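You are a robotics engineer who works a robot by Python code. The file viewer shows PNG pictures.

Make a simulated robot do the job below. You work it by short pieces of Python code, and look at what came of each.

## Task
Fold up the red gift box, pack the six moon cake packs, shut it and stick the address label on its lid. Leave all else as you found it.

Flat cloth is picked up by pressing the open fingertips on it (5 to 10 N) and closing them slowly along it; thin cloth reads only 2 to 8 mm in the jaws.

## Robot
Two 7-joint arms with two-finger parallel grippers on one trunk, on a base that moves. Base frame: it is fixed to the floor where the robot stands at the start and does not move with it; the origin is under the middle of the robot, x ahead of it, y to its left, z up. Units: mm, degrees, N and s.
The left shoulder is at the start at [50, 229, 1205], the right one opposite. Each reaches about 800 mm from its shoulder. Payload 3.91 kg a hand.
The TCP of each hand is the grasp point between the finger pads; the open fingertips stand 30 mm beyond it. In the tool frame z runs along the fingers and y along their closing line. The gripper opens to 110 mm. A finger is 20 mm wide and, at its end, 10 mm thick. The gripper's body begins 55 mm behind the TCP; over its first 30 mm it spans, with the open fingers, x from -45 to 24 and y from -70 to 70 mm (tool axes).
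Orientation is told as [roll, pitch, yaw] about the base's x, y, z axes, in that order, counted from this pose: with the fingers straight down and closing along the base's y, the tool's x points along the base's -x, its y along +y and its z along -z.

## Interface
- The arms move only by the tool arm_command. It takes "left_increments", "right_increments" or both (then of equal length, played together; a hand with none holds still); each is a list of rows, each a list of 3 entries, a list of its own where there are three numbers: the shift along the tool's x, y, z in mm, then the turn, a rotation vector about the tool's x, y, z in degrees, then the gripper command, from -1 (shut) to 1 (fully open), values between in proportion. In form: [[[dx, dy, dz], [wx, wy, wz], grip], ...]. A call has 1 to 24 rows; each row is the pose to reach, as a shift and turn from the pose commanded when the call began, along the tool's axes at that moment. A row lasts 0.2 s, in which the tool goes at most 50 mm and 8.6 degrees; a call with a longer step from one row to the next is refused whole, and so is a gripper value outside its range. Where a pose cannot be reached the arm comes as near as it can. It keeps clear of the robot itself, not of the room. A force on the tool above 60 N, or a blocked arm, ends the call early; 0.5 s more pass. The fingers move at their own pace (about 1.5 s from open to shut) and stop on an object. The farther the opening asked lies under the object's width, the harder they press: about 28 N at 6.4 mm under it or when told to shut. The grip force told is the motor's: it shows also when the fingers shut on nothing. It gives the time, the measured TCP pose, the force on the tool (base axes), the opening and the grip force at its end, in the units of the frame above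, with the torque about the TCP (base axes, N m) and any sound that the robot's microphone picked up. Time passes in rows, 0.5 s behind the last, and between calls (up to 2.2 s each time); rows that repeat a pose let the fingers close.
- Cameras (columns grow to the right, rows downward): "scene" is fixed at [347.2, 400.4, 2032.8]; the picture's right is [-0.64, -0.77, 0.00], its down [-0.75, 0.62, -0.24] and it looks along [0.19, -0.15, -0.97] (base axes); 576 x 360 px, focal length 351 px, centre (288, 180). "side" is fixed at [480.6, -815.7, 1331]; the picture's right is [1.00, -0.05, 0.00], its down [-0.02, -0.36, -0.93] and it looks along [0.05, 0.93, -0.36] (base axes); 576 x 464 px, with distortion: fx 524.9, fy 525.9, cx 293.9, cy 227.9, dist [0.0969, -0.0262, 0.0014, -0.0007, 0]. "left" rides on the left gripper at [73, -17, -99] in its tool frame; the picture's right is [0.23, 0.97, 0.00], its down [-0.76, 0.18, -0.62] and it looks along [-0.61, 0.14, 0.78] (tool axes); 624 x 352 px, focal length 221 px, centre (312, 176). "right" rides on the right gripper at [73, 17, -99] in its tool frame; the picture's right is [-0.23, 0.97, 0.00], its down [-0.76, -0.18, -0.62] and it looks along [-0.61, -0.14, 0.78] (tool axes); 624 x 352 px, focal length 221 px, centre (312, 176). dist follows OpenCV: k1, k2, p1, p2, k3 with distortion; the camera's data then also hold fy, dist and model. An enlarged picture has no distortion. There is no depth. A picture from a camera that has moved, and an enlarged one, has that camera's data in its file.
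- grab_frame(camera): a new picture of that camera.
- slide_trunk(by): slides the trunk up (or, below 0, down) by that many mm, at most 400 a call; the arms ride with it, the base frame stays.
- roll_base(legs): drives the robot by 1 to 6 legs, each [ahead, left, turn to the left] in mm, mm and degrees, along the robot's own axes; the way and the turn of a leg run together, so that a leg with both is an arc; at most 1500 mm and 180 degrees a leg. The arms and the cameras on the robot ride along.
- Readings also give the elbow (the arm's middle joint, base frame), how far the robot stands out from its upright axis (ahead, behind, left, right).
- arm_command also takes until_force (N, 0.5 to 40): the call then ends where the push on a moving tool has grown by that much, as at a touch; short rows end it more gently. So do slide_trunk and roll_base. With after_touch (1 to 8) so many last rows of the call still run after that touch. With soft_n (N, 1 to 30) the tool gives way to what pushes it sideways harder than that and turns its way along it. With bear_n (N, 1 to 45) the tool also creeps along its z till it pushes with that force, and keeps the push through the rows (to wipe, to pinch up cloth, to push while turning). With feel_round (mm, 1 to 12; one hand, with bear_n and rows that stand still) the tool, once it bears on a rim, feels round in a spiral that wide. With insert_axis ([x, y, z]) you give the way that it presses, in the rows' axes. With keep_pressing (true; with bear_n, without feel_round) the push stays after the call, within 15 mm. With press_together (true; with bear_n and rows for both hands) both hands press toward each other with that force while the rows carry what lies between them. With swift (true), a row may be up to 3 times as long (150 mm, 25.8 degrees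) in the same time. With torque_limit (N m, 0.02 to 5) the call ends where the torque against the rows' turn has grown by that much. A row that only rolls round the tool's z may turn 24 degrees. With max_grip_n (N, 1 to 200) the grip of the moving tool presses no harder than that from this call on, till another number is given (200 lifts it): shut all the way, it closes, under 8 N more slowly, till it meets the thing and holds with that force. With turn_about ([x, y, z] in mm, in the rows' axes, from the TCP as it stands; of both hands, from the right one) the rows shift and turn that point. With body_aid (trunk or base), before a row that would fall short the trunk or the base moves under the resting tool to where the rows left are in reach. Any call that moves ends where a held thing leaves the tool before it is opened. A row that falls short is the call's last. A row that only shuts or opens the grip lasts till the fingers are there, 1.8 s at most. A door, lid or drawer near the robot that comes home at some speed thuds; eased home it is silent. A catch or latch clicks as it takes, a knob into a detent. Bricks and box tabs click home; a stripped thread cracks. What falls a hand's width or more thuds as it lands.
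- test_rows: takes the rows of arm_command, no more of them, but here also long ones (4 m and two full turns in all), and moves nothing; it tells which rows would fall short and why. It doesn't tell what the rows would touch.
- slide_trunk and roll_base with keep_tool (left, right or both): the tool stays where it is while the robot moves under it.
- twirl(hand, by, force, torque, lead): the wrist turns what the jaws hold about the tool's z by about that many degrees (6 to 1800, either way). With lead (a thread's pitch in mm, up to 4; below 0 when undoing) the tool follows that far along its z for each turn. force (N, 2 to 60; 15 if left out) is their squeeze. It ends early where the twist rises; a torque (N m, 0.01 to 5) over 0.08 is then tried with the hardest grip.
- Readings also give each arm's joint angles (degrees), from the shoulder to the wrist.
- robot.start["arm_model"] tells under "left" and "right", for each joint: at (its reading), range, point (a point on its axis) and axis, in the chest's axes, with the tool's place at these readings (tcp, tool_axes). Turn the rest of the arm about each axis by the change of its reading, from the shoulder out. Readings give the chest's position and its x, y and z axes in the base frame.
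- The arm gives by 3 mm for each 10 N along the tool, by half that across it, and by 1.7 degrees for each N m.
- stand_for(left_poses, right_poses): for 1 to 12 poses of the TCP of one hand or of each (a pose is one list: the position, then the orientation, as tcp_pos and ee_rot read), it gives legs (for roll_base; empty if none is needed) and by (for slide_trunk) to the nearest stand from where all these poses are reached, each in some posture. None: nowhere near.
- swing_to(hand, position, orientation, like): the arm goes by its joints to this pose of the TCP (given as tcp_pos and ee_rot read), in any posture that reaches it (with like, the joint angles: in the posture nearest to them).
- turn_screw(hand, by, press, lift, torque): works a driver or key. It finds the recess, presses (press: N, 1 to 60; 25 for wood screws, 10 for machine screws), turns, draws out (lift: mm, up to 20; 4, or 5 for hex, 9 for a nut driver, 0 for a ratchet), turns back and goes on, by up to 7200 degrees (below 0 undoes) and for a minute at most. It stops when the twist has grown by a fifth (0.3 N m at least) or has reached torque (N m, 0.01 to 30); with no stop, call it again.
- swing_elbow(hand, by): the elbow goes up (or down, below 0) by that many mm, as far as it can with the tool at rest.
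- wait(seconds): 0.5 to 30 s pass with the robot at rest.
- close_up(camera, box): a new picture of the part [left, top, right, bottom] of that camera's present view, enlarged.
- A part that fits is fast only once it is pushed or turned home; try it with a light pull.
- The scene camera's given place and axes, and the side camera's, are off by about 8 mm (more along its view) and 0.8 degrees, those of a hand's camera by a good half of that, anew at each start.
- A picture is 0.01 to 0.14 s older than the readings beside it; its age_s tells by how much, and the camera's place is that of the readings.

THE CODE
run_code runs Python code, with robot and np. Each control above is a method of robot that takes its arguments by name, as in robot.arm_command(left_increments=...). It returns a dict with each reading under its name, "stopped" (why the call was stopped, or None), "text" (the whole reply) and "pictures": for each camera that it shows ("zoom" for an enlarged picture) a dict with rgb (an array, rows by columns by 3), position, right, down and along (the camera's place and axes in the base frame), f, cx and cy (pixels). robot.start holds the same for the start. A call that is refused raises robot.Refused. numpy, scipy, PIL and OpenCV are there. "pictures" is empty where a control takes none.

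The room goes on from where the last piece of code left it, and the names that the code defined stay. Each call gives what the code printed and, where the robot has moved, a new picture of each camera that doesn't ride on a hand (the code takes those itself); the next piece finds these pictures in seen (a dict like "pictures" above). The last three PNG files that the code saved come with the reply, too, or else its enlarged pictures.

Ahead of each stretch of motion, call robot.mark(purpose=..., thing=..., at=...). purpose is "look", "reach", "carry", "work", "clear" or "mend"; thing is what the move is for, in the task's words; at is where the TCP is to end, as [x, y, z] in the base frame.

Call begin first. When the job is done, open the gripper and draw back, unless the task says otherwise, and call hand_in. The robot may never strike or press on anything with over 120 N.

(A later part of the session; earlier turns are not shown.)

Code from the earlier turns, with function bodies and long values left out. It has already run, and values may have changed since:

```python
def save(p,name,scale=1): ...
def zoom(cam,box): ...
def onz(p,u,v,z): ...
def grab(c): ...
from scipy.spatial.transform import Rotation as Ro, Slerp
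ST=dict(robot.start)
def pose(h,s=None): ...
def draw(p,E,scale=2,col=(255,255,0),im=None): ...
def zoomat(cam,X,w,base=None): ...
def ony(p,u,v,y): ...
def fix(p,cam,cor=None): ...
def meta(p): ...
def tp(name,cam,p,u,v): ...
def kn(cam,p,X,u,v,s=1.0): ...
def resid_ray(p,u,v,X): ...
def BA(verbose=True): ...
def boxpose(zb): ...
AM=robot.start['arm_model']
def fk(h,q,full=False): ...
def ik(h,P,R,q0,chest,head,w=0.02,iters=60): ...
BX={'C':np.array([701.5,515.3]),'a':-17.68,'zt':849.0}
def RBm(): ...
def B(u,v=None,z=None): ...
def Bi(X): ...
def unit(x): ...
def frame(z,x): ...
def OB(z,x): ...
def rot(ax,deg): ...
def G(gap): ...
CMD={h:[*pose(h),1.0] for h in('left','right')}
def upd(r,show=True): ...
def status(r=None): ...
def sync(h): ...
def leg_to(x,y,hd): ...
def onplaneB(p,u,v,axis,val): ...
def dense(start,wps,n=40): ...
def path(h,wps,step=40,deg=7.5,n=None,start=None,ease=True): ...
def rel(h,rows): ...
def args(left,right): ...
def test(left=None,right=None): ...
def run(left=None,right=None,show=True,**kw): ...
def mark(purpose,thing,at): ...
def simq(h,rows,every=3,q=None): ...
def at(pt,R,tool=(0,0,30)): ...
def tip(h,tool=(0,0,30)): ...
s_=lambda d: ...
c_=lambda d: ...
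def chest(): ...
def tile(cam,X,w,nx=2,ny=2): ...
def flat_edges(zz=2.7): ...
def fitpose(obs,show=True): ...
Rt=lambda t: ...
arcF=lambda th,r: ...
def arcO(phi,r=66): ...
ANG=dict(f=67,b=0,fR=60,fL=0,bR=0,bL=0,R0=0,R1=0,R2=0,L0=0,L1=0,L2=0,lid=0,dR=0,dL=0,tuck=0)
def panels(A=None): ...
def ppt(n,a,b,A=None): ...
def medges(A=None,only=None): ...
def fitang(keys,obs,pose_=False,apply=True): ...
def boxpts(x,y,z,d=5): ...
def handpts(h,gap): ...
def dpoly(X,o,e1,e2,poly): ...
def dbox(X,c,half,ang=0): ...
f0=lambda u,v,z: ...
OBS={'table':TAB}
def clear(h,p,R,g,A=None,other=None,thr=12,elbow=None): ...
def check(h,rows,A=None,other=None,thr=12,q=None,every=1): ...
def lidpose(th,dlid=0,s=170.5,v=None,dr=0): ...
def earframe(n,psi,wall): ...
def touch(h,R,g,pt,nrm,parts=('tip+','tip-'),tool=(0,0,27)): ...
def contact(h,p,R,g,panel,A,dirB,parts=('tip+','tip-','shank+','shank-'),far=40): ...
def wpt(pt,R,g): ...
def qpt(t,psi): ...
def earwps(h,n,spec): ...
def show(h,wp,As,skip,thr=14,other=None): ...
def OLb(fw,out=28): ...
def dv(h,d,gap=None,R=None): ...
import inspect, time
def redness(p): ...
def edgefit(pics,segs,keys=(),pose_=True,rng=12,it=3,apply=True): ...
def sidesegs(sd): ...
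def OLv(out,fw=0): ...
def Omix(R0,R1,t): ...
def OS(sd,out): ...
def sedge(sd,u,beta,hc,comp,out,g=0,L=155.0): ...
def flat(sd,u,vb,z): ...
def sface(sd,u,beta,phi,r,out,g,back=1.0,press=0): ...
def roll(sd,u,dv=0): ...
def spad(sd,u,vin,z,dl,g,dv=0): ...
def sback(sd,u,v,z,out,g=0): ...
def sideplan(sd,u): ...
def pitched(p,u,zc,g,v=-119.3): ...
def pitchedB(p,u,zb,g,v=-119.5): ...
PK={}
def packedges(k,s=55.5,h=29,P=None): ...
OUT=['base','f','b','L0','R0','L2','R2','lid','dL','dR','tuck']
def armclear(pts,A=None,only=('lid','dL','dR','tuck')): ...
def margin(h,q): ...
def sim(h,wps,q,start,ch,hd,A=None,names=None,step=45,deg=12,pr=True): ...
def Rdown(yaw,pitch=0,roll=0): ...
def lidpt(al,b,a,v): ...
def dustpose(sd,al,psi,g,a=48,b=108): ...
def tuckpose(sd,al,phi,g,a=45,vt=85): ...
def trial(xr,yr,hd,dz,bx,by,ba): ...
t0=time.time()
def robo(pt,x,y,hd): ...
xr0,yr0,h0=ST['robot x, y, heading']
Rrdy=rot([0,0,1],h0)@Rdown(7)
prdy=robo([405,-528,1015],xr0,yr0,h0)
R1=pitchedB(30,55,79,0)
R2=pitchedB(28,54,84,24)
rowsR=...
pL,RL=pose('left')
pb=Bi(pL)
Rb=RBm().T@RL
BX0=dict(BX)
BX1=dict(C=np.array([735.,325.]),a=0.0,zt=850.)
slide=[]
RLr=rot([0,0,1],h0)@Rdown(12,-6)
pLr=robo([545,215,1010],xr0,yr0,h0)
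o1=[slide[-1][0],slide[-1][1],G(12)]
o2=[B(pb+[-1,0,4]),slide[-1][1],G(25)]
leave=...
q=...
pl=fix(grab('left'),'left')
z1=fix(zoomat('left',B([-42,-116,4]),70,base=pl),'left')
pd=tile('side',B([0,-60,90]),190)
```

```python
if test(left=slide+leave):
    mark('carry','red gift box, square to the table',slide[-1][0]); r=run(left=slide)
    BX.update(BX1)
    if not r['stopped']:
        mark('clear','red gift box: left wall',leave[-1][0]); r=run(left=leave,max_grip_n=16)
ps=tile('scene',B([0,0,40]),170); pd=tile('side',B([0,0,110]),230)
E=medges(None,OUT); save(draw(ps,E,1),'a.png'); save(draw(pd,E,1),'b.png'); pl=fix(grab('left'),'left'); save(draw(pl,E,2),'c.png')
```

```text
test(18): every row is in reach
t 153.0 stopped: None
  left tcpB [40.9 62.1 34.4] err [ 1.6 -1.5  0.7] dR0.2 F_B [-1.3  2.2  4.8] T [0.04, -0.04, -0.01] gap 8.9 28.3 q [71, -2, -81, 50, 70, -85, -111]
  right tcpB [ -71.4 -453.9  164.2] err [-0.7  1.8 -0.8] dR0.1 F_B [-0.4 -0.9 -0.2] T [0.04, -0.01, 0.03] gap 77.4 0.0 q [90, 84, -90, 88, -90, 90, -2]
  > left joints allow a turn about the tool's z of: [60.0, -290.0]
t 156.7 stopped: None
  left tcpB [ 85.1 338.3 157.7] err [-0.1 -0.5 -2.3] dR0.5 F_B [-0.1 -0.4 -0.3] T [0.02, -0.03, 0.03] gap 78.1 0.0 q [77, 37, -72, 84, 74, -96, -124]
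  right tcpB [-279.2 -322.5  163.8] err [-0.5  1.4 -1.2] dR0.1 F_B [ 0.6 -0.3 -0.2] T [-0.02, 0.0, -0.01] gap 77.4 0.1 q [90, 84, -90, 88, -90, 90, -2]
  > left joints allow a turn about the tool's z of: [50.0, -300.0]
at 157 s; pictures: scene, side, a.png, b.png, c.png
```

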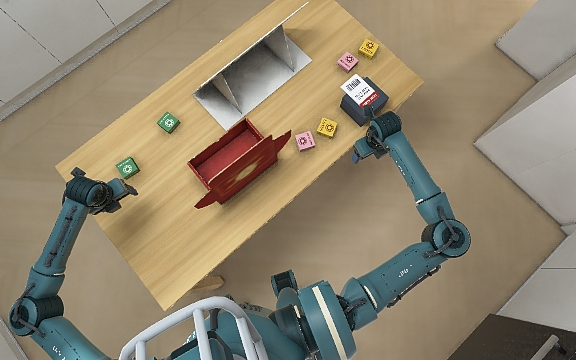

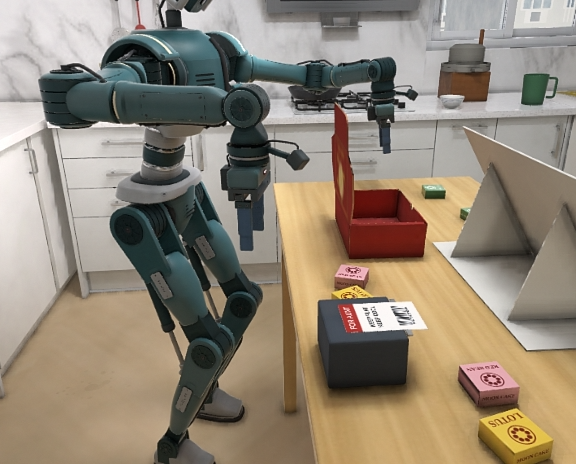

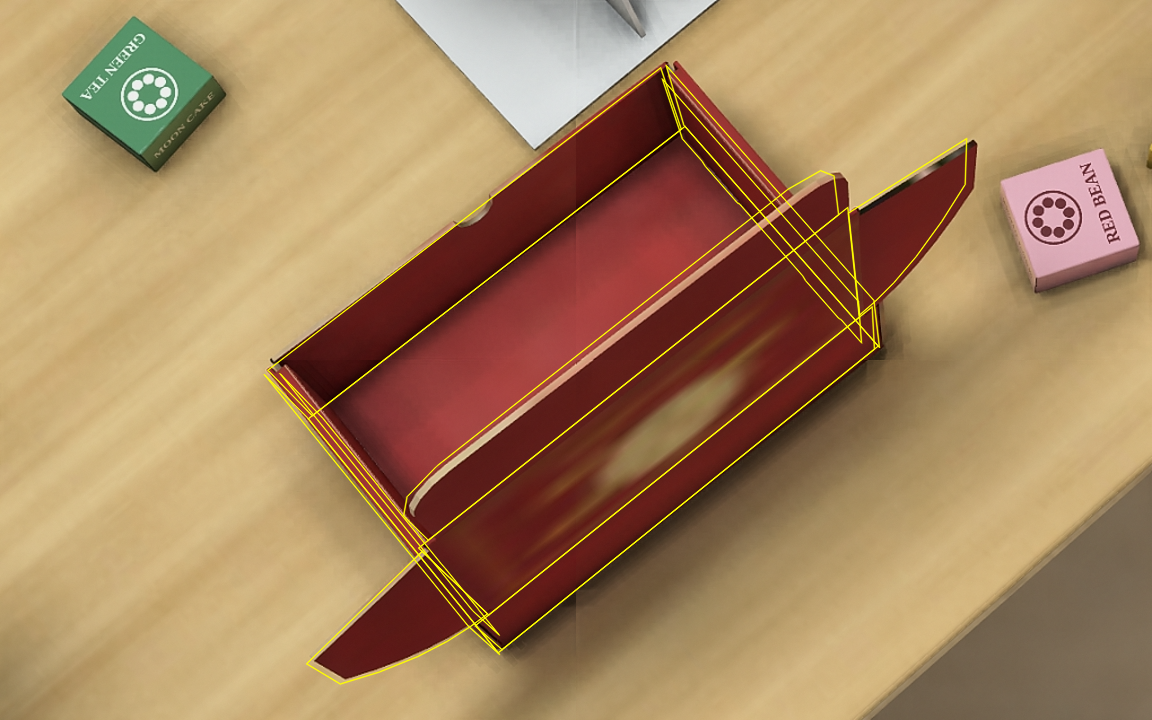

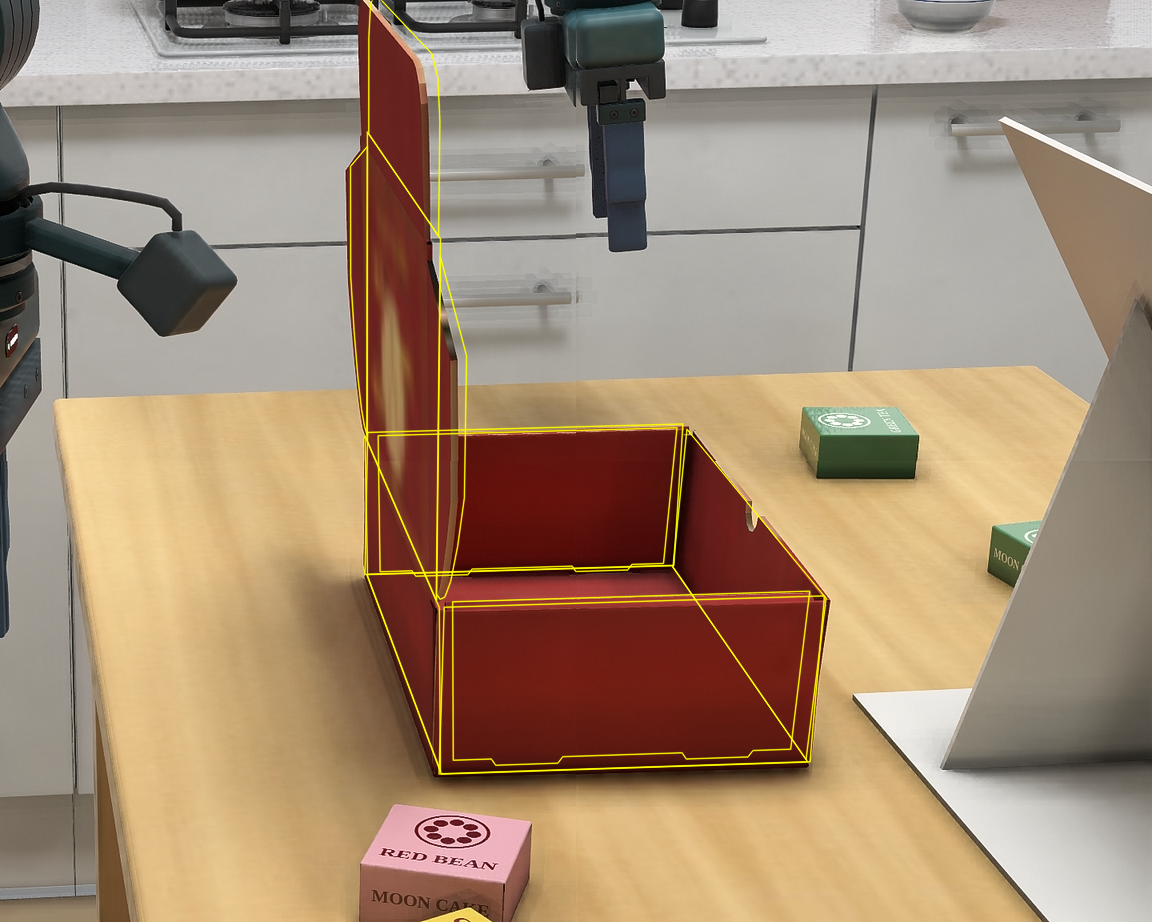

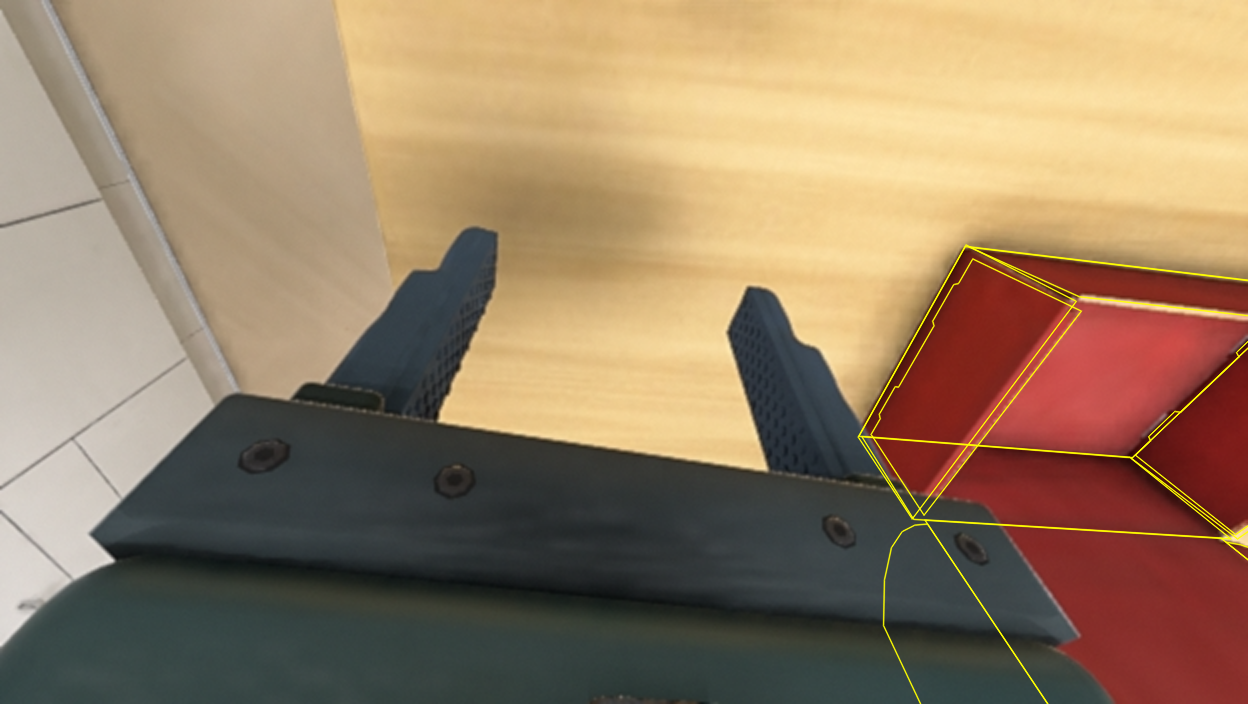

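```python
BX.update(C=np.array([735.,323.5]),a=-0.1); ANG['lid']=0
leg=leg_to(366,292,0); print(leg)
x0,y0,h0=ST['robot x, y, heading']; ch,hd=chest()
for t in(.25,.5,.75,1):
    th=leg[2]*t; d=Ro.from_euler('z',h0+th/2,degrees=True).apply([leg[0]*t,leg[1]*t,0])*np.sinc(th/360); c=np.array([x0,y0,0])+d; Rz=rot([0,0,1],th)
    for h in('left','right'):
        _,_,pts,_=fk(h,np.array(ST[h+'_joint angles']),True); pts=(rot([0,0,1],hd)@pts.T).T+ch; pts=(pts-[x0,y0,0])@Rz.T+c
        p,R=pose(h); p=Rz@(p-[x0,y0,0])+c
        print(t,np.round(c[:2]),h,np.round(p),armclear(pts),clear(h,p,Rz@R,G(78),None,None,45)[:2])
```

```text
[182.42850728581948, -313.5107636886508, 18.0]
0.25 [258. 541.] left [ 838.  621. 1008.] (209, 'fore', 'dL') []
0.25 [258. 541.] right [ 527.  -66. 1014.] (243, 'fore', 'dR') []
0.5 [287. 455.] left [ 860.  581. 1008.] (193, 'fore', 'dL') []
0.5 [287. 455.] right [ 603. -129. 1014.] (272, 'fore', 'dR') []
0.75 [324. 372.] left [ 884.  542. 1008.] (172, 'fore', 'dL') []
0.75 [324. 372.] right [ 684. -185. 1014.] (249, 'up', 'tuck') []
1 [366. 292.] left [ 911.  505. 1008.] (134, 'up', 'dL') []
1 [366. 292.] right [ 769. -236. 1014.] (226, 'up', 'tuck') []
at 157 s; pictures: none, as the robot has not moved
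```

```python
mark('reach','moon cake packs',[769,-236,1014])
r=robot.roll_base(legs=[leg]); upd(r,False); sync('left'); sync('right'); status(r); print(ST['robot x, y, heading'],ST['chest position'])
pl=fix(grab('left'),'left'); pr=fix(grab('right'),'right')
E=sum([packedges(k,h=24.3) for k in PK],[])+medges(None,OUT)
save(draw(pl,E,2),'a.png'); save(draw(pr,E,2),'b.png')
```

```text
t 160.3 stopped: None
  left tcpB [179.2 180.8 157.8] err [0. 0. 0.] dR0.0 F_B [0.4 0.1 0.3] T [-0.02, -0.01, -0.01] gap 78.1 0.1 q [77, 37, -72, 84, 74, -96, -124]
  right tcpB [  42.5 -561.4  166.3] err [0. 0. 0.] dR0.0 F_B [ 0.3 -0.5  0.3] T [0.0, 0.0, -0.02] gap 77.4 0.0 q [90, 84, -90, 88, -90, 90, -2]
[370.1, 290.8, 0.1] [369.4, 290.5, 1206.4]
at 160 s; pictures: scene, side, a.png, b.png
```

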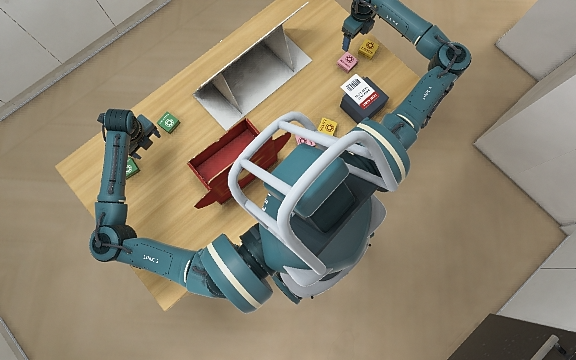

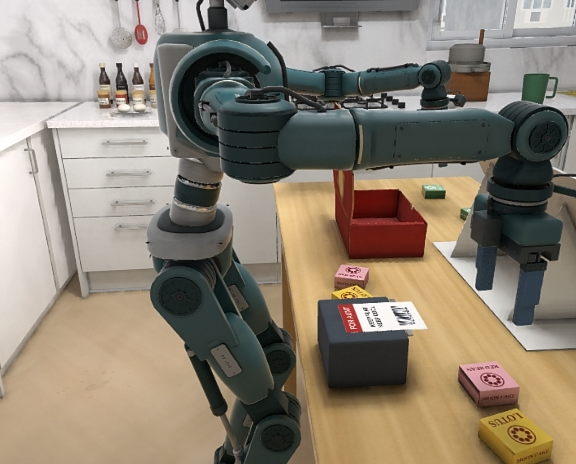

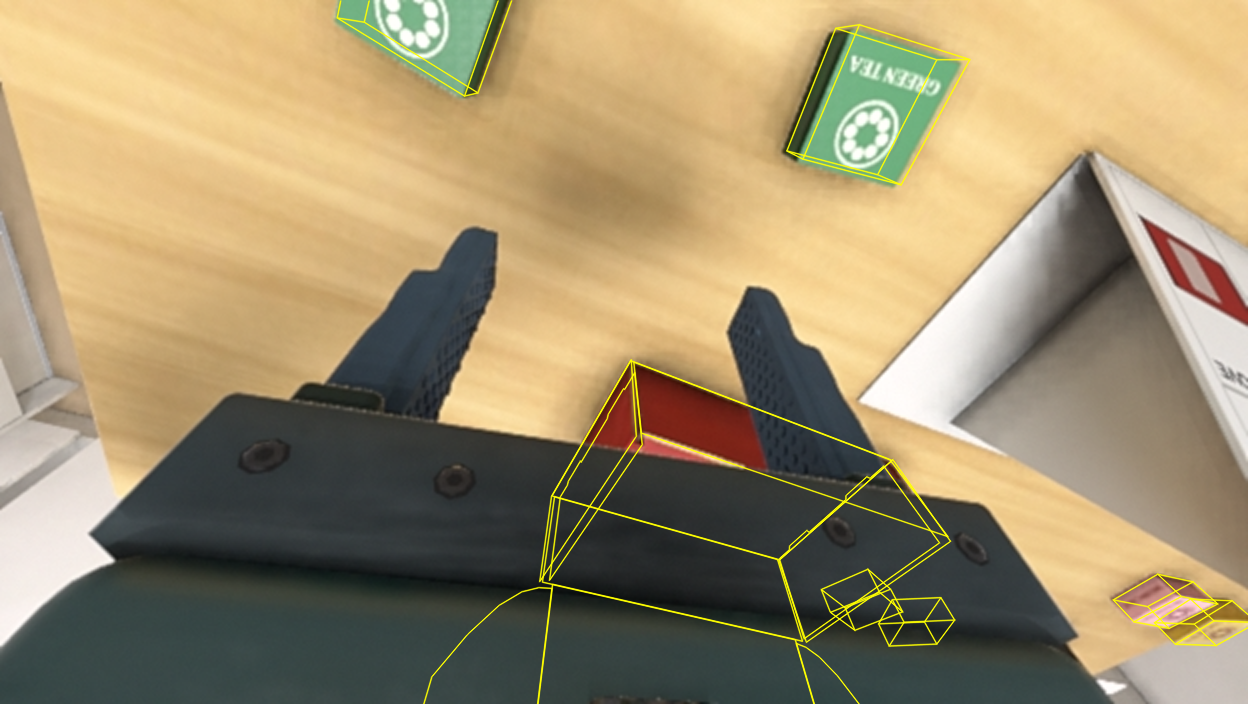

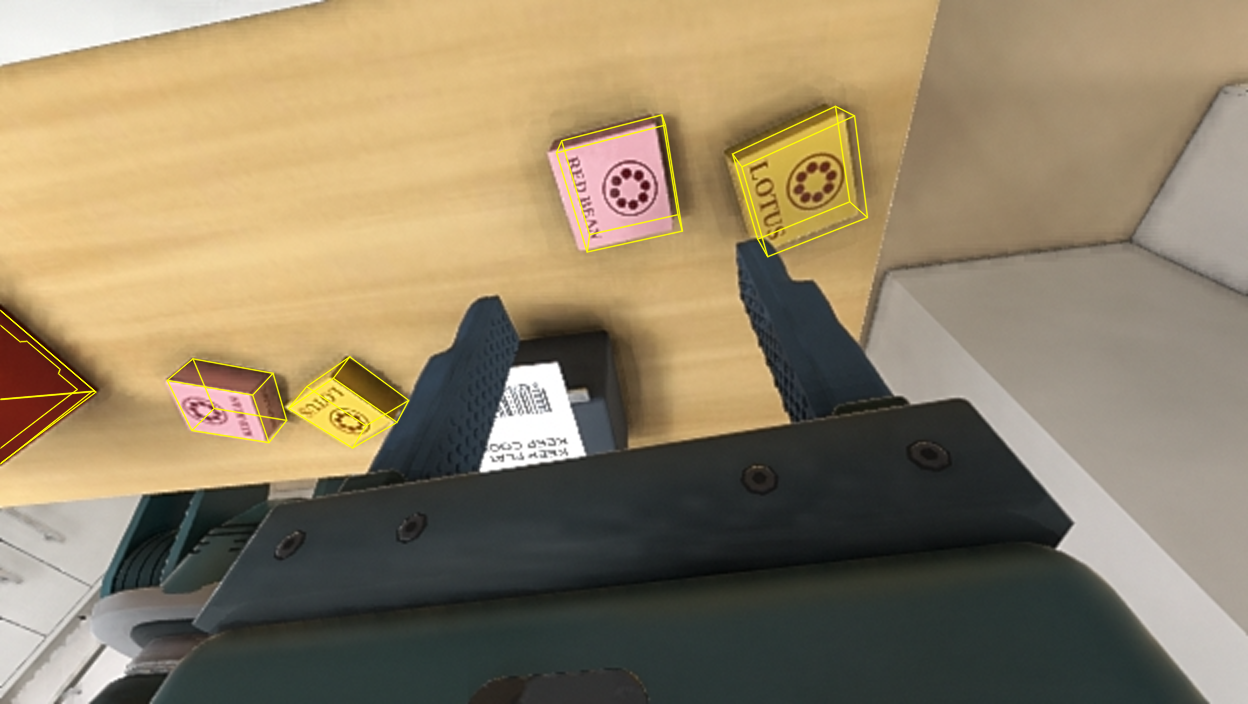

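```python
zc=zoom('left',[520,60,624,260]); save(np.rot90(zc['rgb'],2).copy(),'a.png',2)
ZH={k:fix(zoomat(c,np.array([*PK[k][:2],865.]),130,base=b_),c) for k,c,b_ in(('g2','left',pl),('g1','left',pl),('p2','right',pr),('y2','right',pr))}
im=np.vstack([np.hstack([draw(ZH[k],packedges(k,h=24.3),1) for k in ks]) for ks in(('g2','g1'),('p2','y2'))]); save(im,'b.png')
```

```text
at 160 s; pictures: a.png, b.png
```

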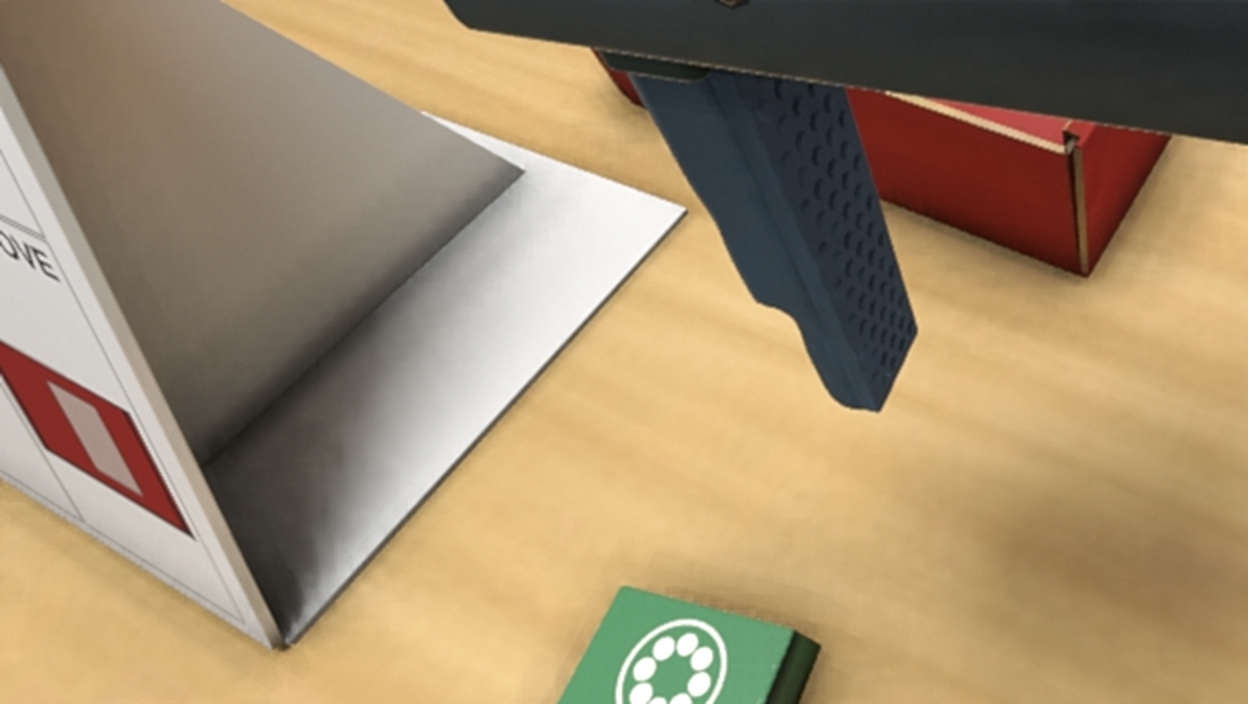

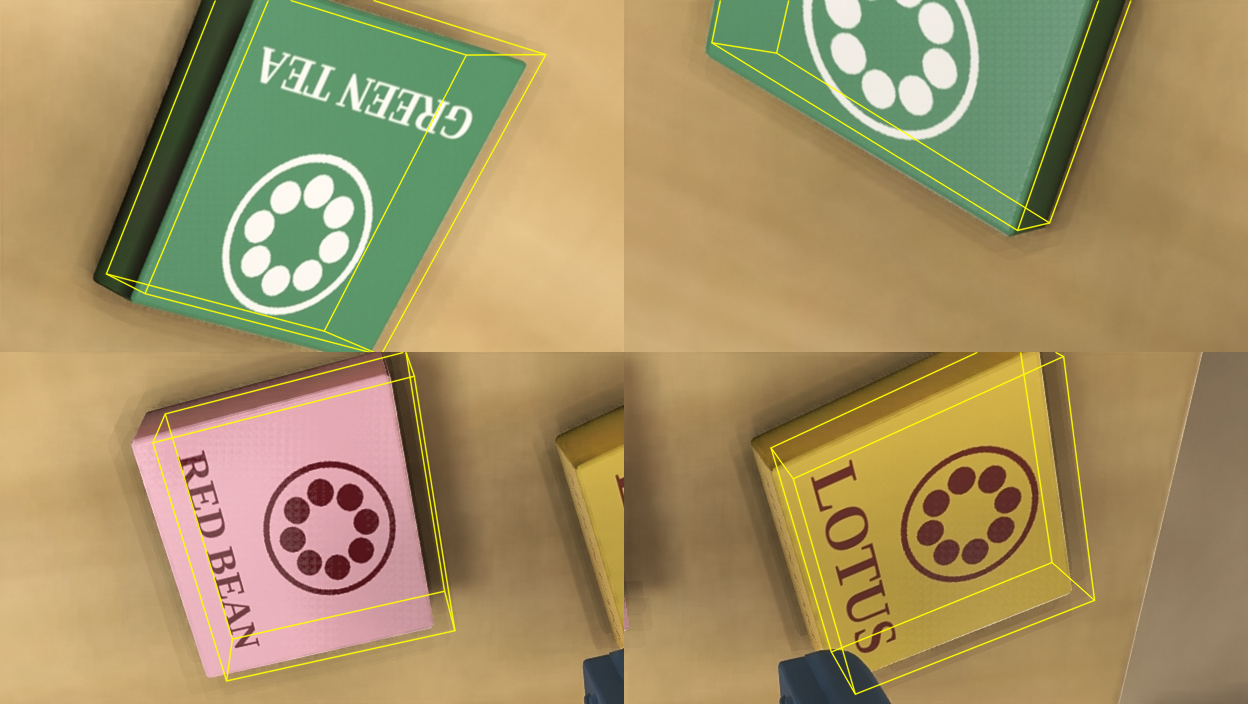

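```python
def refit(k,pic,pts,apply=True):
    x,y,a=PK[k];C=np.array([rot([0,0,1],a)@[sx*27.5,sy*27.5,0]+[x,y,874.3] for sx in(1,-1) for sy in(1,-1)])
    D=[]
    for u,v in pts: X=onz(pic,u,v,874.3);D.append((X-C[np.linalg.norm(C-X,axis=1).argmin()])[:2])
    print(k,np.round(D,1).tolist())
    if apply: PK[k][:2]+=np.mean(D,0);OBS[k]=(np.array([*PK[k][:2],862.2]),np.array([27.8,27.8,12.2]),PK[k][2])
refit('g2',ZH['g2'],[(133,300),(526,63)]);refit('g1',ZH['g1'],[(388,235),(84,54)])
refit('p2',ZH['p2'],[(132,89),(391,23),(432,276),(207,325)]);refit('y2',ZH['y2'],[(147,118),(448,242)])
SL=dict(FL=(36,69.5),BL=(-24,69.5),FM=(36,0),BM=(-24,0),FR=(36,-69.5),BR=(-24,-69.5))
TP=np.array([0,0,21.5])   # tool point at the pack's middle
def gp(k,pitch,dz=0,gap=78,dyaw=0): R=Rdown(PK[k][2]+dyaw,pitch);return [np.array([*PK[k][:2],863.5+dz])-R@TP,R,G(gap)]
def bp(u,v,z,pitch,gap=0): R=Rdown(BX['a'],pitch);return [B([u,v,z])-R@TP,R,G(gap)]
def chk(h,rows,q=None,thr=8,other=None,A=None,pr=True,skip=()):
    q=np.array(ST[h+'_joint angles']) if q is None else q;ch,hd=chest();wa=(999,);wm=(999,0);we=0;bad={}
    for i,w in enumerate(rows):
        q,e,er,pts=ik(h,w[0],w[1],q,ch,hd);Ai=A[i] if isinstance(A,list) else A
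        wa=min(wa,armclear(pts,Ai)+(i,));wm=min(wm,margin(h,q)+(i,));we=max(we,e,3*er)
        o=other[min(i,len(other)-1)] if (other is not None and isinstance(other[0],list)) else other
        for d,a,b in clear(h,w[0],w[1],w[2] if len(w)<4 else w[3],Ai,o,thr):
            if b not in skip and d<bad.get((a,b),(99,))[0]: bad[(a,b)]=(d,i)
    if pr: print(h[0],len(rows),'rows e%.0f'%we,'arm',wa,'lim',wm,'q',np.round(q).astype(int).tolist(),'elb',np.round(Bi(pts[3])).astype(int).tolist(),sorted([(v,k) for k,v in bad.items()])[:6])
    return q
def held(rows,g=55): return [[w[0],w[1],G(g)] for w in rows]
rL=path('left',[gp('g2',-6,55),gp('g2',-6,0)],step=40); qL=chk('left',rL)
cL=path('left',[gp('g2',-6,45,0),gp('g2',-5,105,0),bp(110,72,125,-3),bp(42,69.5,108,-2),bp(*SL['FL'],70,-2),bp(*SL['FL'],17,-2)],start=gp('g2',-6,0,0),step=42); qL=chk('left',held(cL),qL)
rR=path('right',[gp('p2',4,55),gp('p2',4,0)],step=40); qR=chk('right',rR)
cR=path('right',[gp('p2',4,60,0),[np.array([775,-150,1005.]),Rdown(5,4),-1],bp(38,-180,128,4),bp(36,-20,118,4),bp(*SL['FM'],80,4),bp(*SL['FM'],17,4)],start=gp('p2',4,0,0),step=45); qR=chk('right',held(cR),qR)
```

```text
g2 [[-2.4, 1.7], [-2.3, 2.2]]
g1 [[-1.5, 0.5], [-2.2, 0.7]]
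p2 [[1.1, 4.6], [1.0, 4.5], [1.0, 5.0], [1.3, 4.7]]
y2 [[2.5, 5.1], [1.9, 5.2]]
l 6 rows e0 arm (29, 'up', 'dL', 5) lim (21, 6, 0) q [73, 6, -77, 37, 67, -78, -137] elb [-20, 212, 269] [((4.0, 5), ('tip+', 'table')), ((4.0, 5), ('tip-', 'table'))]
l 11 rows e0 arm (26, 'fore', 'dL', 10) lim (15, 6, 6) q [62, 33, -81, 108, 64, -90, -107] elb [-78, 351, 232] [((1.9, 10), ('shank-', 'L1')), ((1.9, 10), ('shank-', 'L2')), ((5.4, 10), ('tip+', 'base')), ((5.4, 10), ('tip-', 'base')), ((6.6, 9), ('shank-', 'fL')), ((7.4, 10), ('shank-', 'L0'))]
r 4 rows e0 arm (223, 'up', 'tuck', 0) lim (29, 6, 0) q [77, 77, -98, 81, -90, 73, -2] elb [-225, -559, 333] [((4.3, 3), ('tip+', 'table')), ((4.3, 3), ('tip-', 'table'))]
r 17 rows e0 arm (65, 'fore', 'dR', 16) lim (23, 6, 3) q [78, 9, -99, 88, -98, 80, 81] elb [-12, -288, 288] [((-27.7, 12), ('cam', 'stand')), ((5.0, 16), ('tip+', 'base')), ((5.0, 16), ('tip-', 'base')), ((7.8, 16), ('tip+', 'table')), ((7.8, 16), ('tip-', 'table'))]
at 160 s; pictures: none, as the robot has not moved
```

```python
OBS['stand']=(np.array([990,55,1000.]),np.array([62,218,150.]),2); OBS['standbase']=(np.array([955,55,853.]),np.array([100,218,4.]),2)
for nm,y in(('fin1',215),('fin2',-100)): OBS[nm]=(np.array([910,y,900.]),np.array([30,8,50.]),2)
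SL=dict(FL=(36,69),BL=(-24,69),FM=(36,0),BM=(-24,0),FR=(36,-69),BR=(-24,-69))
n=7
rL=path('left',[gp('g2',-5,50),gp('g2',-5,0)],n=n)+[gp('g2',-5,0,0)]
rR=path('right',[gp('p2',2,55),gp('p2',2,0)],n=n)+[gp('p2',2,0,0)]
chk('left',rL[:-1]);chk('right',rR[:-1])
if test(left=rL,right=rR):
    mark('reach','moon cake packs: green tea and red bean',rR[-1][0]); r=run(left=rL,right=rR,max_grip_n=16)
pl=fix(grab('left'),'left'); pr=fix(grab('right'),'right')
save(np.rot90(pl['rgb'],2).copy(),'a.png',2); save(pr,'b.png',2)
for h in('left','right'): p,R=pose(h); print(h,np.round(p+R@TP,1))
print(PK['g2'],PK['p2'])
```

```text
l 7 rows e0 arm (29, 'up', 'dL', 6) lim (21, 6, 0) q [73, 5, -77, 34, 68, -79, -139] elb [-19, 206, 270] [((4.2, 6), ('tip+', 'table')), ((4.2, 6), ('tip-', 'table'))]
r 7 rows e0 arm (223, 'up', 'tuck', 0) lim (28, 6, 0) q [77, 78, -98, 83, -90, 71, -2] elb [-232, -561, 335] [((4.7, 6), ('tip+', 'table')), ((4.7, 6), ('tip-', 'table'))]
test(8): every row is in reach
t 164.4 stopped: None
  left tcpB [265.8  85.2  35.8] err [-1.9 -1.3  0.9] dR0.2 F_B [-0.2 -0.3  0. ] T [0.0, -0.02, -0.01] gap 55.3 16.7 q [73, 5, -76, 34, 66, -79, -139]
  right tcpB [  39.3 -558.4   35.2] err [-2.2 -1.1  0.2] dR0.3 F_B [1.1 0.6 0.2] T [0.05, 0.02, -0.02] gap 55.0 16.3 q [75, 78, -96, 83, -91, 71, -2]
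  > left joints allow a turn about the tool's z of: [30.0, -320.0]
  > right joints allow a turn about the tool's z of: [170.0, -170.0]
left [1002.8  408.6  864.4]
right [ 772.6 -235.1  863.7]
[1004.6  409.9   12.3] [ 774.7 -234.     7. ]
at 164 s; pictures: scene, side, a.png, b.png
```

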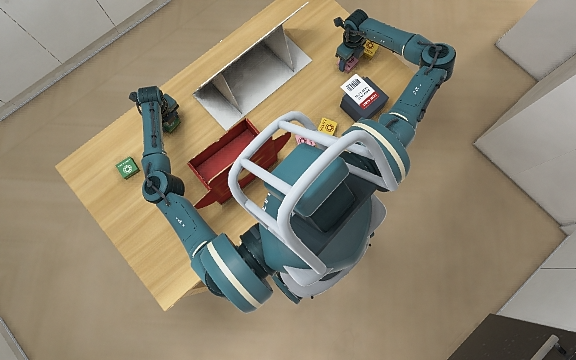

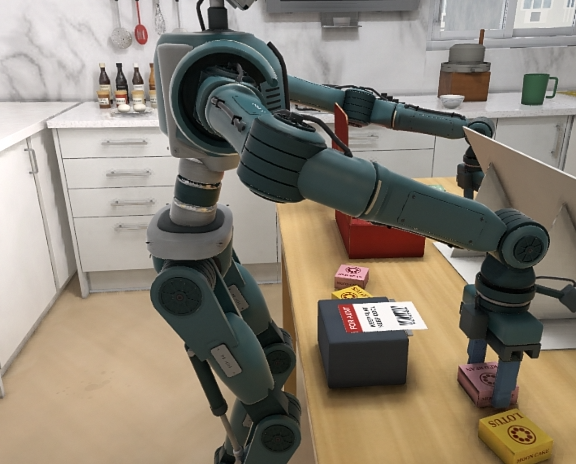

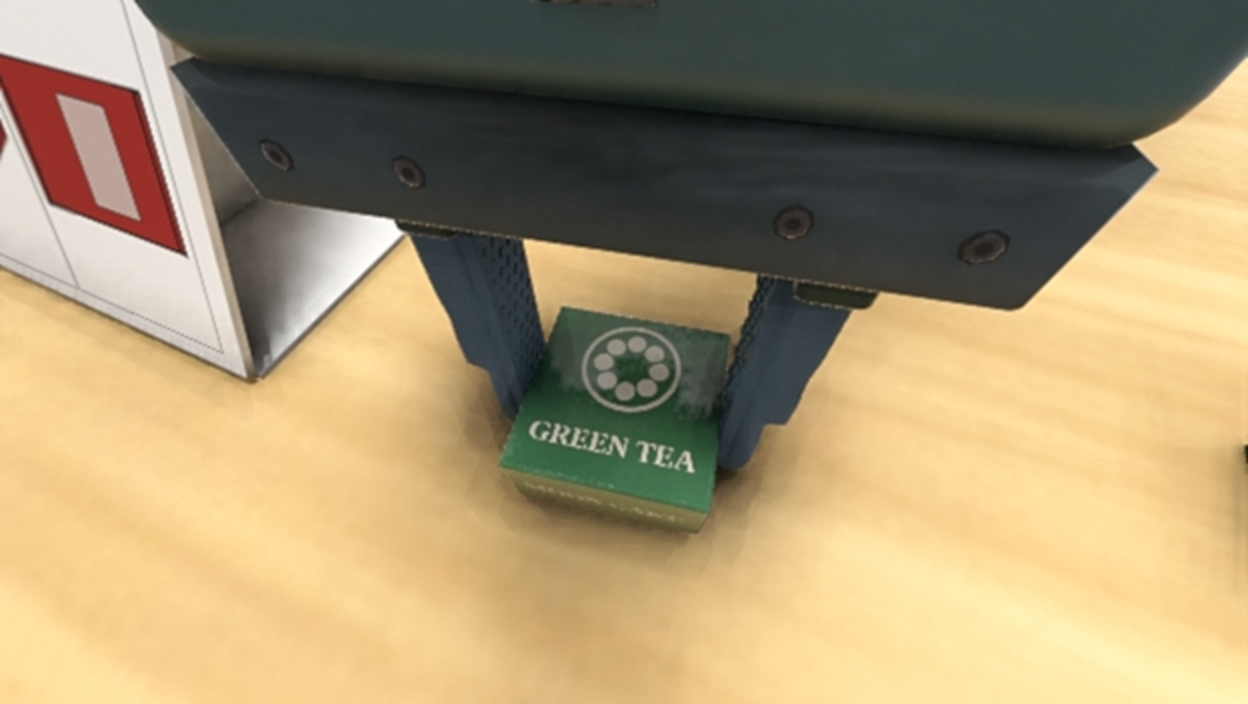

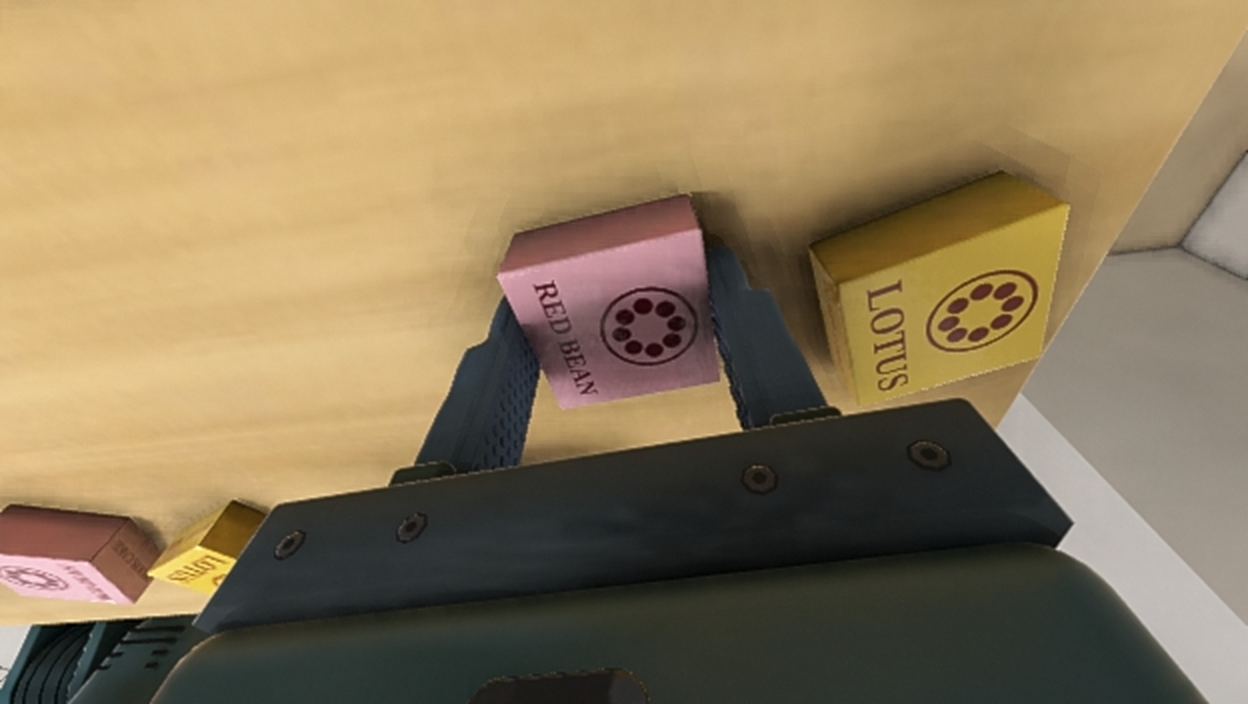

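```python
def packpts(): return boxpts((-28,28),(-28,28),(-13,12),7)
def chkpack(rows,pitch0,only=('f','b','L0','R0','L1','R1','L2','R2','lid','dL','dR','tuck'),obs=('disp',)):
    P=panels(None);X0=packpts()@Rdown(0,pitch0)+TP;w=(999,)
    for i,(p,R,g) in enumerate(rows):
        X=X0@R.T+p
        for n in only: w=min(w,(round(float(dpoly(Bi(X),*P[n]).min()),1),n,i))
        for n in obs: w=min(w,(round(float(dbox(X,*OBS[n]).min()),1),n,i))
    print('  pack clearance',w)
OBS['disp']=(np.array([618,-170,890.]),np.array([88,66,42.]),2)
n=17
cL=path('left',[gp('g2',-5,40,0),gp('g2',-5,92,0),bp(125,76,122,-4),bp(40,69,116,-3),bp(34,69,75,-3),bp(34,69,16.5,-3)],n=n)
cR=path('right',[gp('p2',2,55,0),[np.array([778,-160,990.]),Rdown(5,2),-1],bp(36,-200,128,2),bp(34,-80,116,2),bp(34,-69,75,2),bp(34,-69,16.5,2)],n=n)
print('max steps',[round(max(np.linalg.norm(a[0]-b[0]) for a,b in zip([CMD[h]]+c,c))) for h,c in(('left',cL),('right',cR))])
qL=chk('left',held(cL),other=held(cR),skip=('g2','table','base'));chkpack(cL,-5)
qR=chk('right',held(cR),other=held(cL),skip=('p2','table','base'));chkpack(cR,2)
test(left=cL,right=cR)
```

```text
max steps [26, 40]
l 17 rows e0 arm (21, 'fore', 'dL', 16) lim (14, 6, 11) q [60, 33, -80, 109, 62, -91, -107] elb [-82, 351, 227] [((1.9, 16), ('shank-', 'L1')), ((1.9, 16), ('shank-', 'L2')), ((7.1, 15), ('shank-', 'fL')), ((7.7, 16), ('shank-', 'L0'))]
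  pack clearance (16.6, 'f', 16)
r 17 rows e0 arm (63, 'fore', 'dR', 16) lim (25, 6, 6) q [76, 22, -97, 100, -103, 81, 80] elb [-27, -356, 283] [((2.0, 16), ('shank+', 'R1')), ((2.0, 16), ('shank+', 'R2')), ((7.1, 15), ('shank+', 'fR')), ((7.7, 16), ('shank+', 'R0'))]
  pack clearance (16.2, 'f', 16)
test(17): every row is in reach
at 164 s; pictures: scene, side
```

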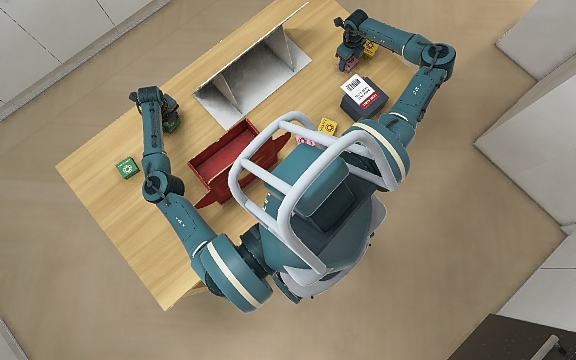

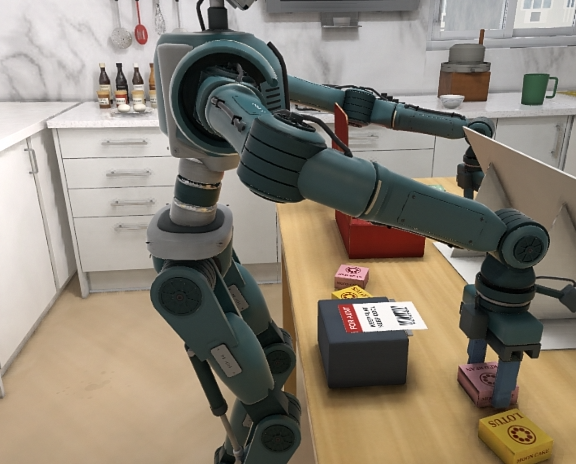

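```python
cL=path('left',[gp('g2',-5,40,0),gp('g2',-5,92,0),bp(125,74,122,-4),bp(40,66,116,-3),bp(33,66,75,-3),bp(33,66.5,45,-3),bp(33.5,69,16.5,-3)],n=14)
cR=path('right',[gp('p2',2,55,0),[np.array([778,-160,990.]),Rdown(5,2),-1],bp(36,-200,128,2),bp(34,-76,116,2),bp(34,-66,75,2),bp(34,-66.5,45,2),bp(34,-69,16.5,2)],n=17)
if test(left=cL,right=cR):
    mark('carry','moon cake packs into the box',cR[-1][0]); r=run(left=cL,right=cR)
for h in('left','right'): print(h,np.round(tip(h,TP),1))
pl=fix(grab('left'),'left'); pr=fix(grab('right'),'right'); E=medges(None,OUT)
save(draw(pl,E,2),'a.png'); save(draw(pr,E,2),'b.png')
```

```text
test(17): every row is in reach
t 168.3 stopped: None
  left tcpB [34.  68.7 39.1] err [ 1.6 -0.3  1.1] dR0.5 F_B [-0.8  0.6  2.7] T [-0.02, -0.1, 0.01] gap 55.3 16.3 q [62, 34, -81, 109, 63, -90, -107]
  right tcpB [ 34.1 -69.6  39.4] err [-0.6 -0.6  1.4] dR0.1 F_B [ 0.5  0.4 -1.1] T [-0.03, 0.01, 0.04] gap 55.0 16.9 q [78, 22, -98, 100, -102, 79, 80]
  > left joints allow a turn about the tool's z of: [70.0, -300.0]
  > right joints allow a turn about the tool's z of: [90.0, -250.0]
left [35.3 68.7 17.6]
right [ 33.4 -69.6  17.9]
at 168 s; pictures: scene, side, a.png, b.png
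```

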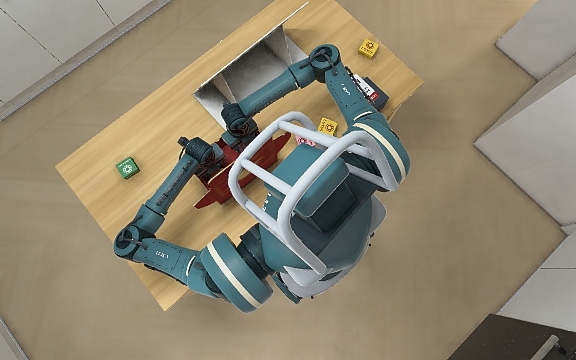

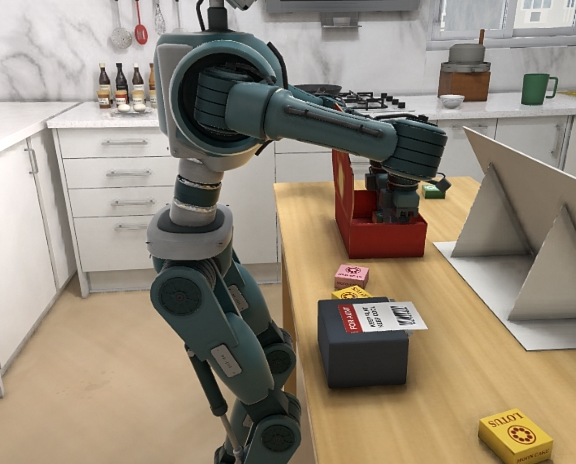

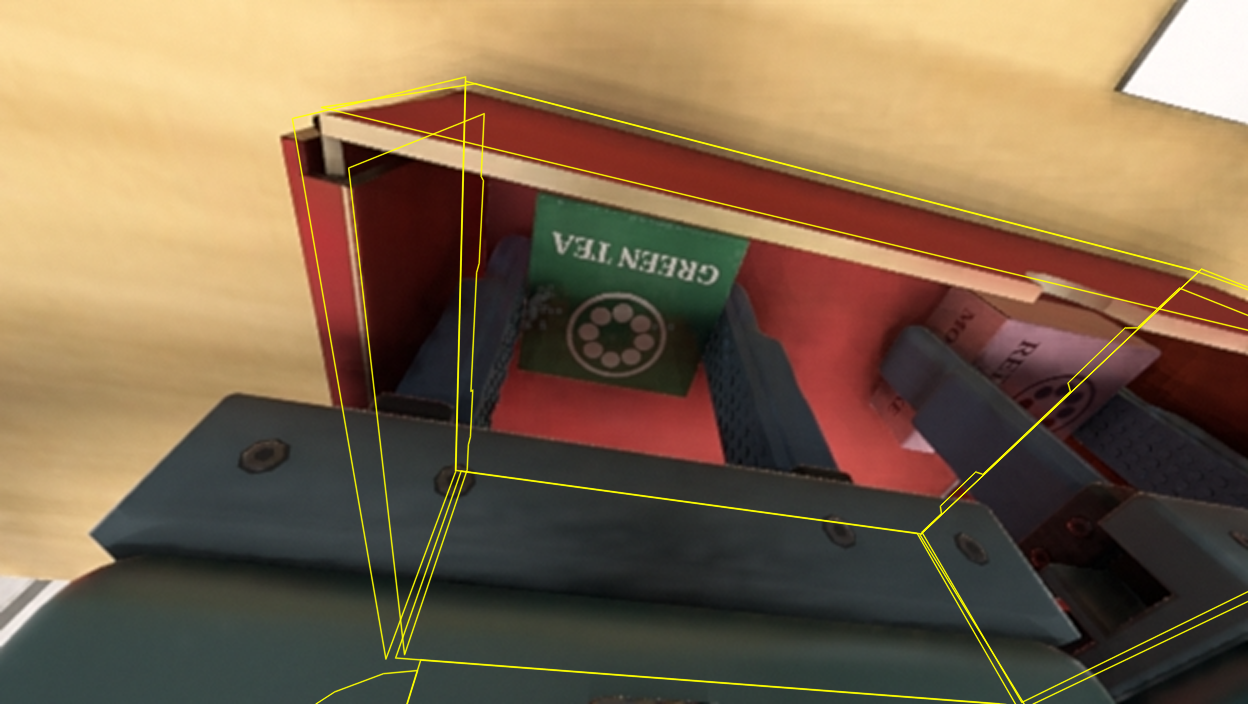

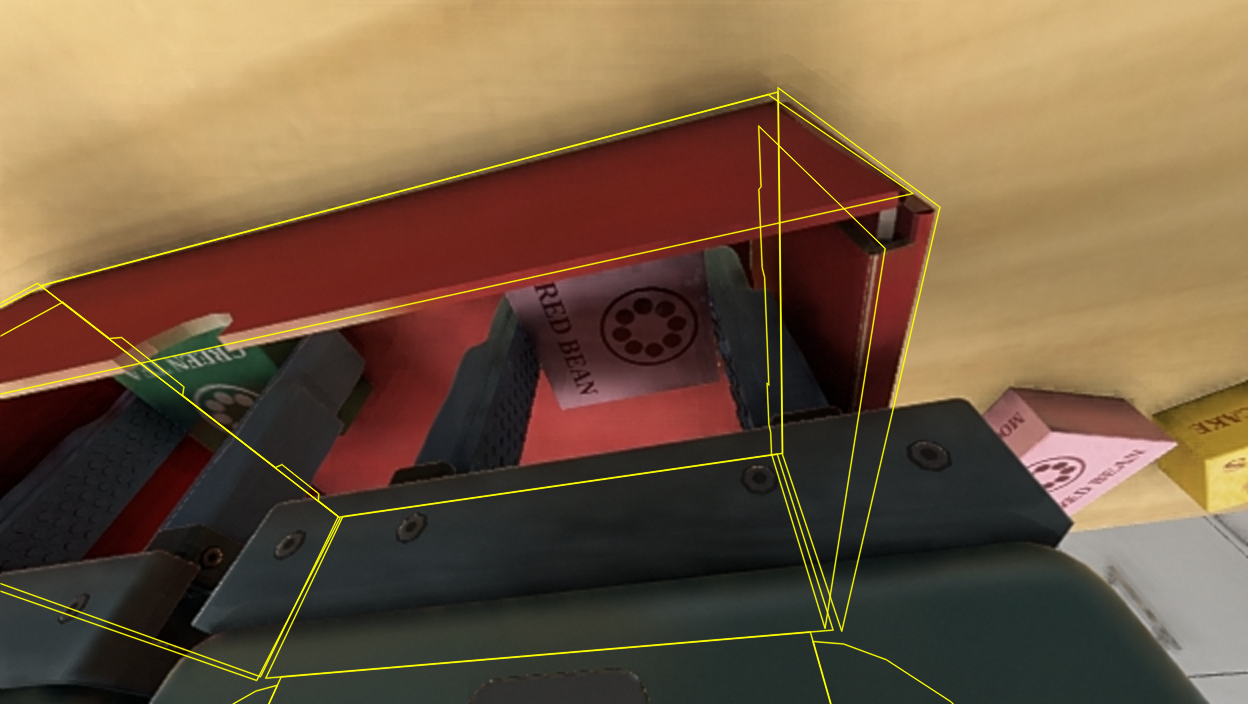

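```python
BX.update(C=BX['C']+[-1.2,1.4])
def relrows(h,dz=0,dvv=0):
    w=dv(h,[0,dvv,dz],60.5); return [w]
for k,(u,v) in dict(g2=(37.5,67.3),p2=(36.8,-71)).items(): OBS[k]=(B([u,v,15]),np.array([27.8,27.8,12.2]),BX['a'])
oL=relrows('left',0.3,0); oR=relrows('right',-1.2,0.8)
rL=oL+path('left',[bp(35,67,50,-3,60.5),bp(38,68,98,-2,60.5),bp(95,140,118,0,70),gp('g1',4,85),gp('g1',4,45),gp('g1',4,0)],start=oL[-1],n=14)
rR=oR+path('right',[bp(35,-68,50,2,60.5),bp(36,-70,98,3,60.5),bp(22,-150,118,6,70),[gp('p1',10,85)[0]+[25,-14,0],Rdown(-16,10),G(76)],gp('p1',10,45),gp('p1',10,0)],start=oR[-1],n=14)
qL=chk('left',rL,other=rR,skip=('g2','table','base'),thr=12); qR=chk('right',rR,other=rL,skip=('p2','table','base'),thr=12)
cL=path('left',[gp('g1',4,45,0),gp('g1',5,92,0),bp(110,170,122,6),bp(-8,72,116,8),bp(-25,66,75,8),bp(-25,66.5,45,8),bp(-25,68,17,8)],start=gp('g1',4,0,0),n=16)
cR=path('right',[gp('p1',10,40,0),[gp('p1',10,88)[0]+[30,-6,0],Rdown(-16,10),-1],bp(-5,-170,120,10),bp(-18,-78,114,10),bp(-25,-66,75,10),bp(-25,-66.5,45,10),bp(-25,-70,16.5,10)],start=gp('p1',10,0,0),n=16)
chk('left',held(cL),qL,other=held(cR),skip=('g1','table','base'),thr=12);chkpack(cL,4,obs=('g2',))
chk('right',held(cR),qR,other=held(cL),skip=('p1','table','base'),thr=12);chkpack(cR,10,obs=('p2','y1'))
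test(left=rL,right=rR)
```

```text
l 15 rows e0 arm (23, 'fore', 'dL', 0) lim (1, 7, 13) q [78, 31, -94, 46, 90, -80, -171] elb [-49, 341, 298] [((0.9, 0), ('shank-', 'L1')), ((0.9, 0), ('shank-', 'L2')), ((5.7, 0), ('shank-', 'fL')), ((6.4, 0), ('shank-', 'L0')), ((8.2, 0), ('tip-', 'L2')), ((8.4, 2), ('tip-', 'L1'))]
r 15 rows e0 arm (39, 'fore', 'dR', 14) lim (9, 4, 12) q [72, 62, -101, 131, -104, 75, 93] elb [-156, -526, 302] [((-1.0, 0), ('shank+', 'R1')), ((-0.9, 0), ('shank+', 'R2')), ((3.8, 0), ('shank+', 'fR')), ((4.3, 0), ('shank+', 'R0')), ((5.7, 12), ('body', 'dR')), ((6.3, 0), ('tip+', 'R2'))]
l 16 rows e0 arm (34, 'fore', 'dL', 15) lim (2, 7, 0) q [77, 34, -100, 113, 81, -80, -100] elb [-58, 355, 292] [((2.6, 15), ('shank-', 'L1')), ((2.6, 15), ('shank-', 'L2')), ((8.1, 15), ('shank-', 'bL')), ((8.6, 15), ('shank-', 'L0')), ((10.1, 15), ('body', 'L0')), ((10.1, 15), ('body', 'L1'))]
  pack clearance (5.9, 'g2', 15)
r 16 rows e0 arm (46, 'fore', 'dR', 15) lim (9, 4, 1) q [76, 22, -99, 106, -96, 81, 84] elb [-27, -362, 283] [((0.6, 15), ('shank+', 'R1')), ((0.6, 15), ('shank+', 'R2')), ((5.8, 1), ('body', 'dR')), ((6.1, 15), ('shank+', 'bR')), ((6.6, 15), ('shank+', 'R0')), ((8.4, 15), ('body', 'R1'))]
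  pack clearance (6.0, 'p2', 14)
test(15): every row is in reach
at 168 s; pictures: scene, side
```

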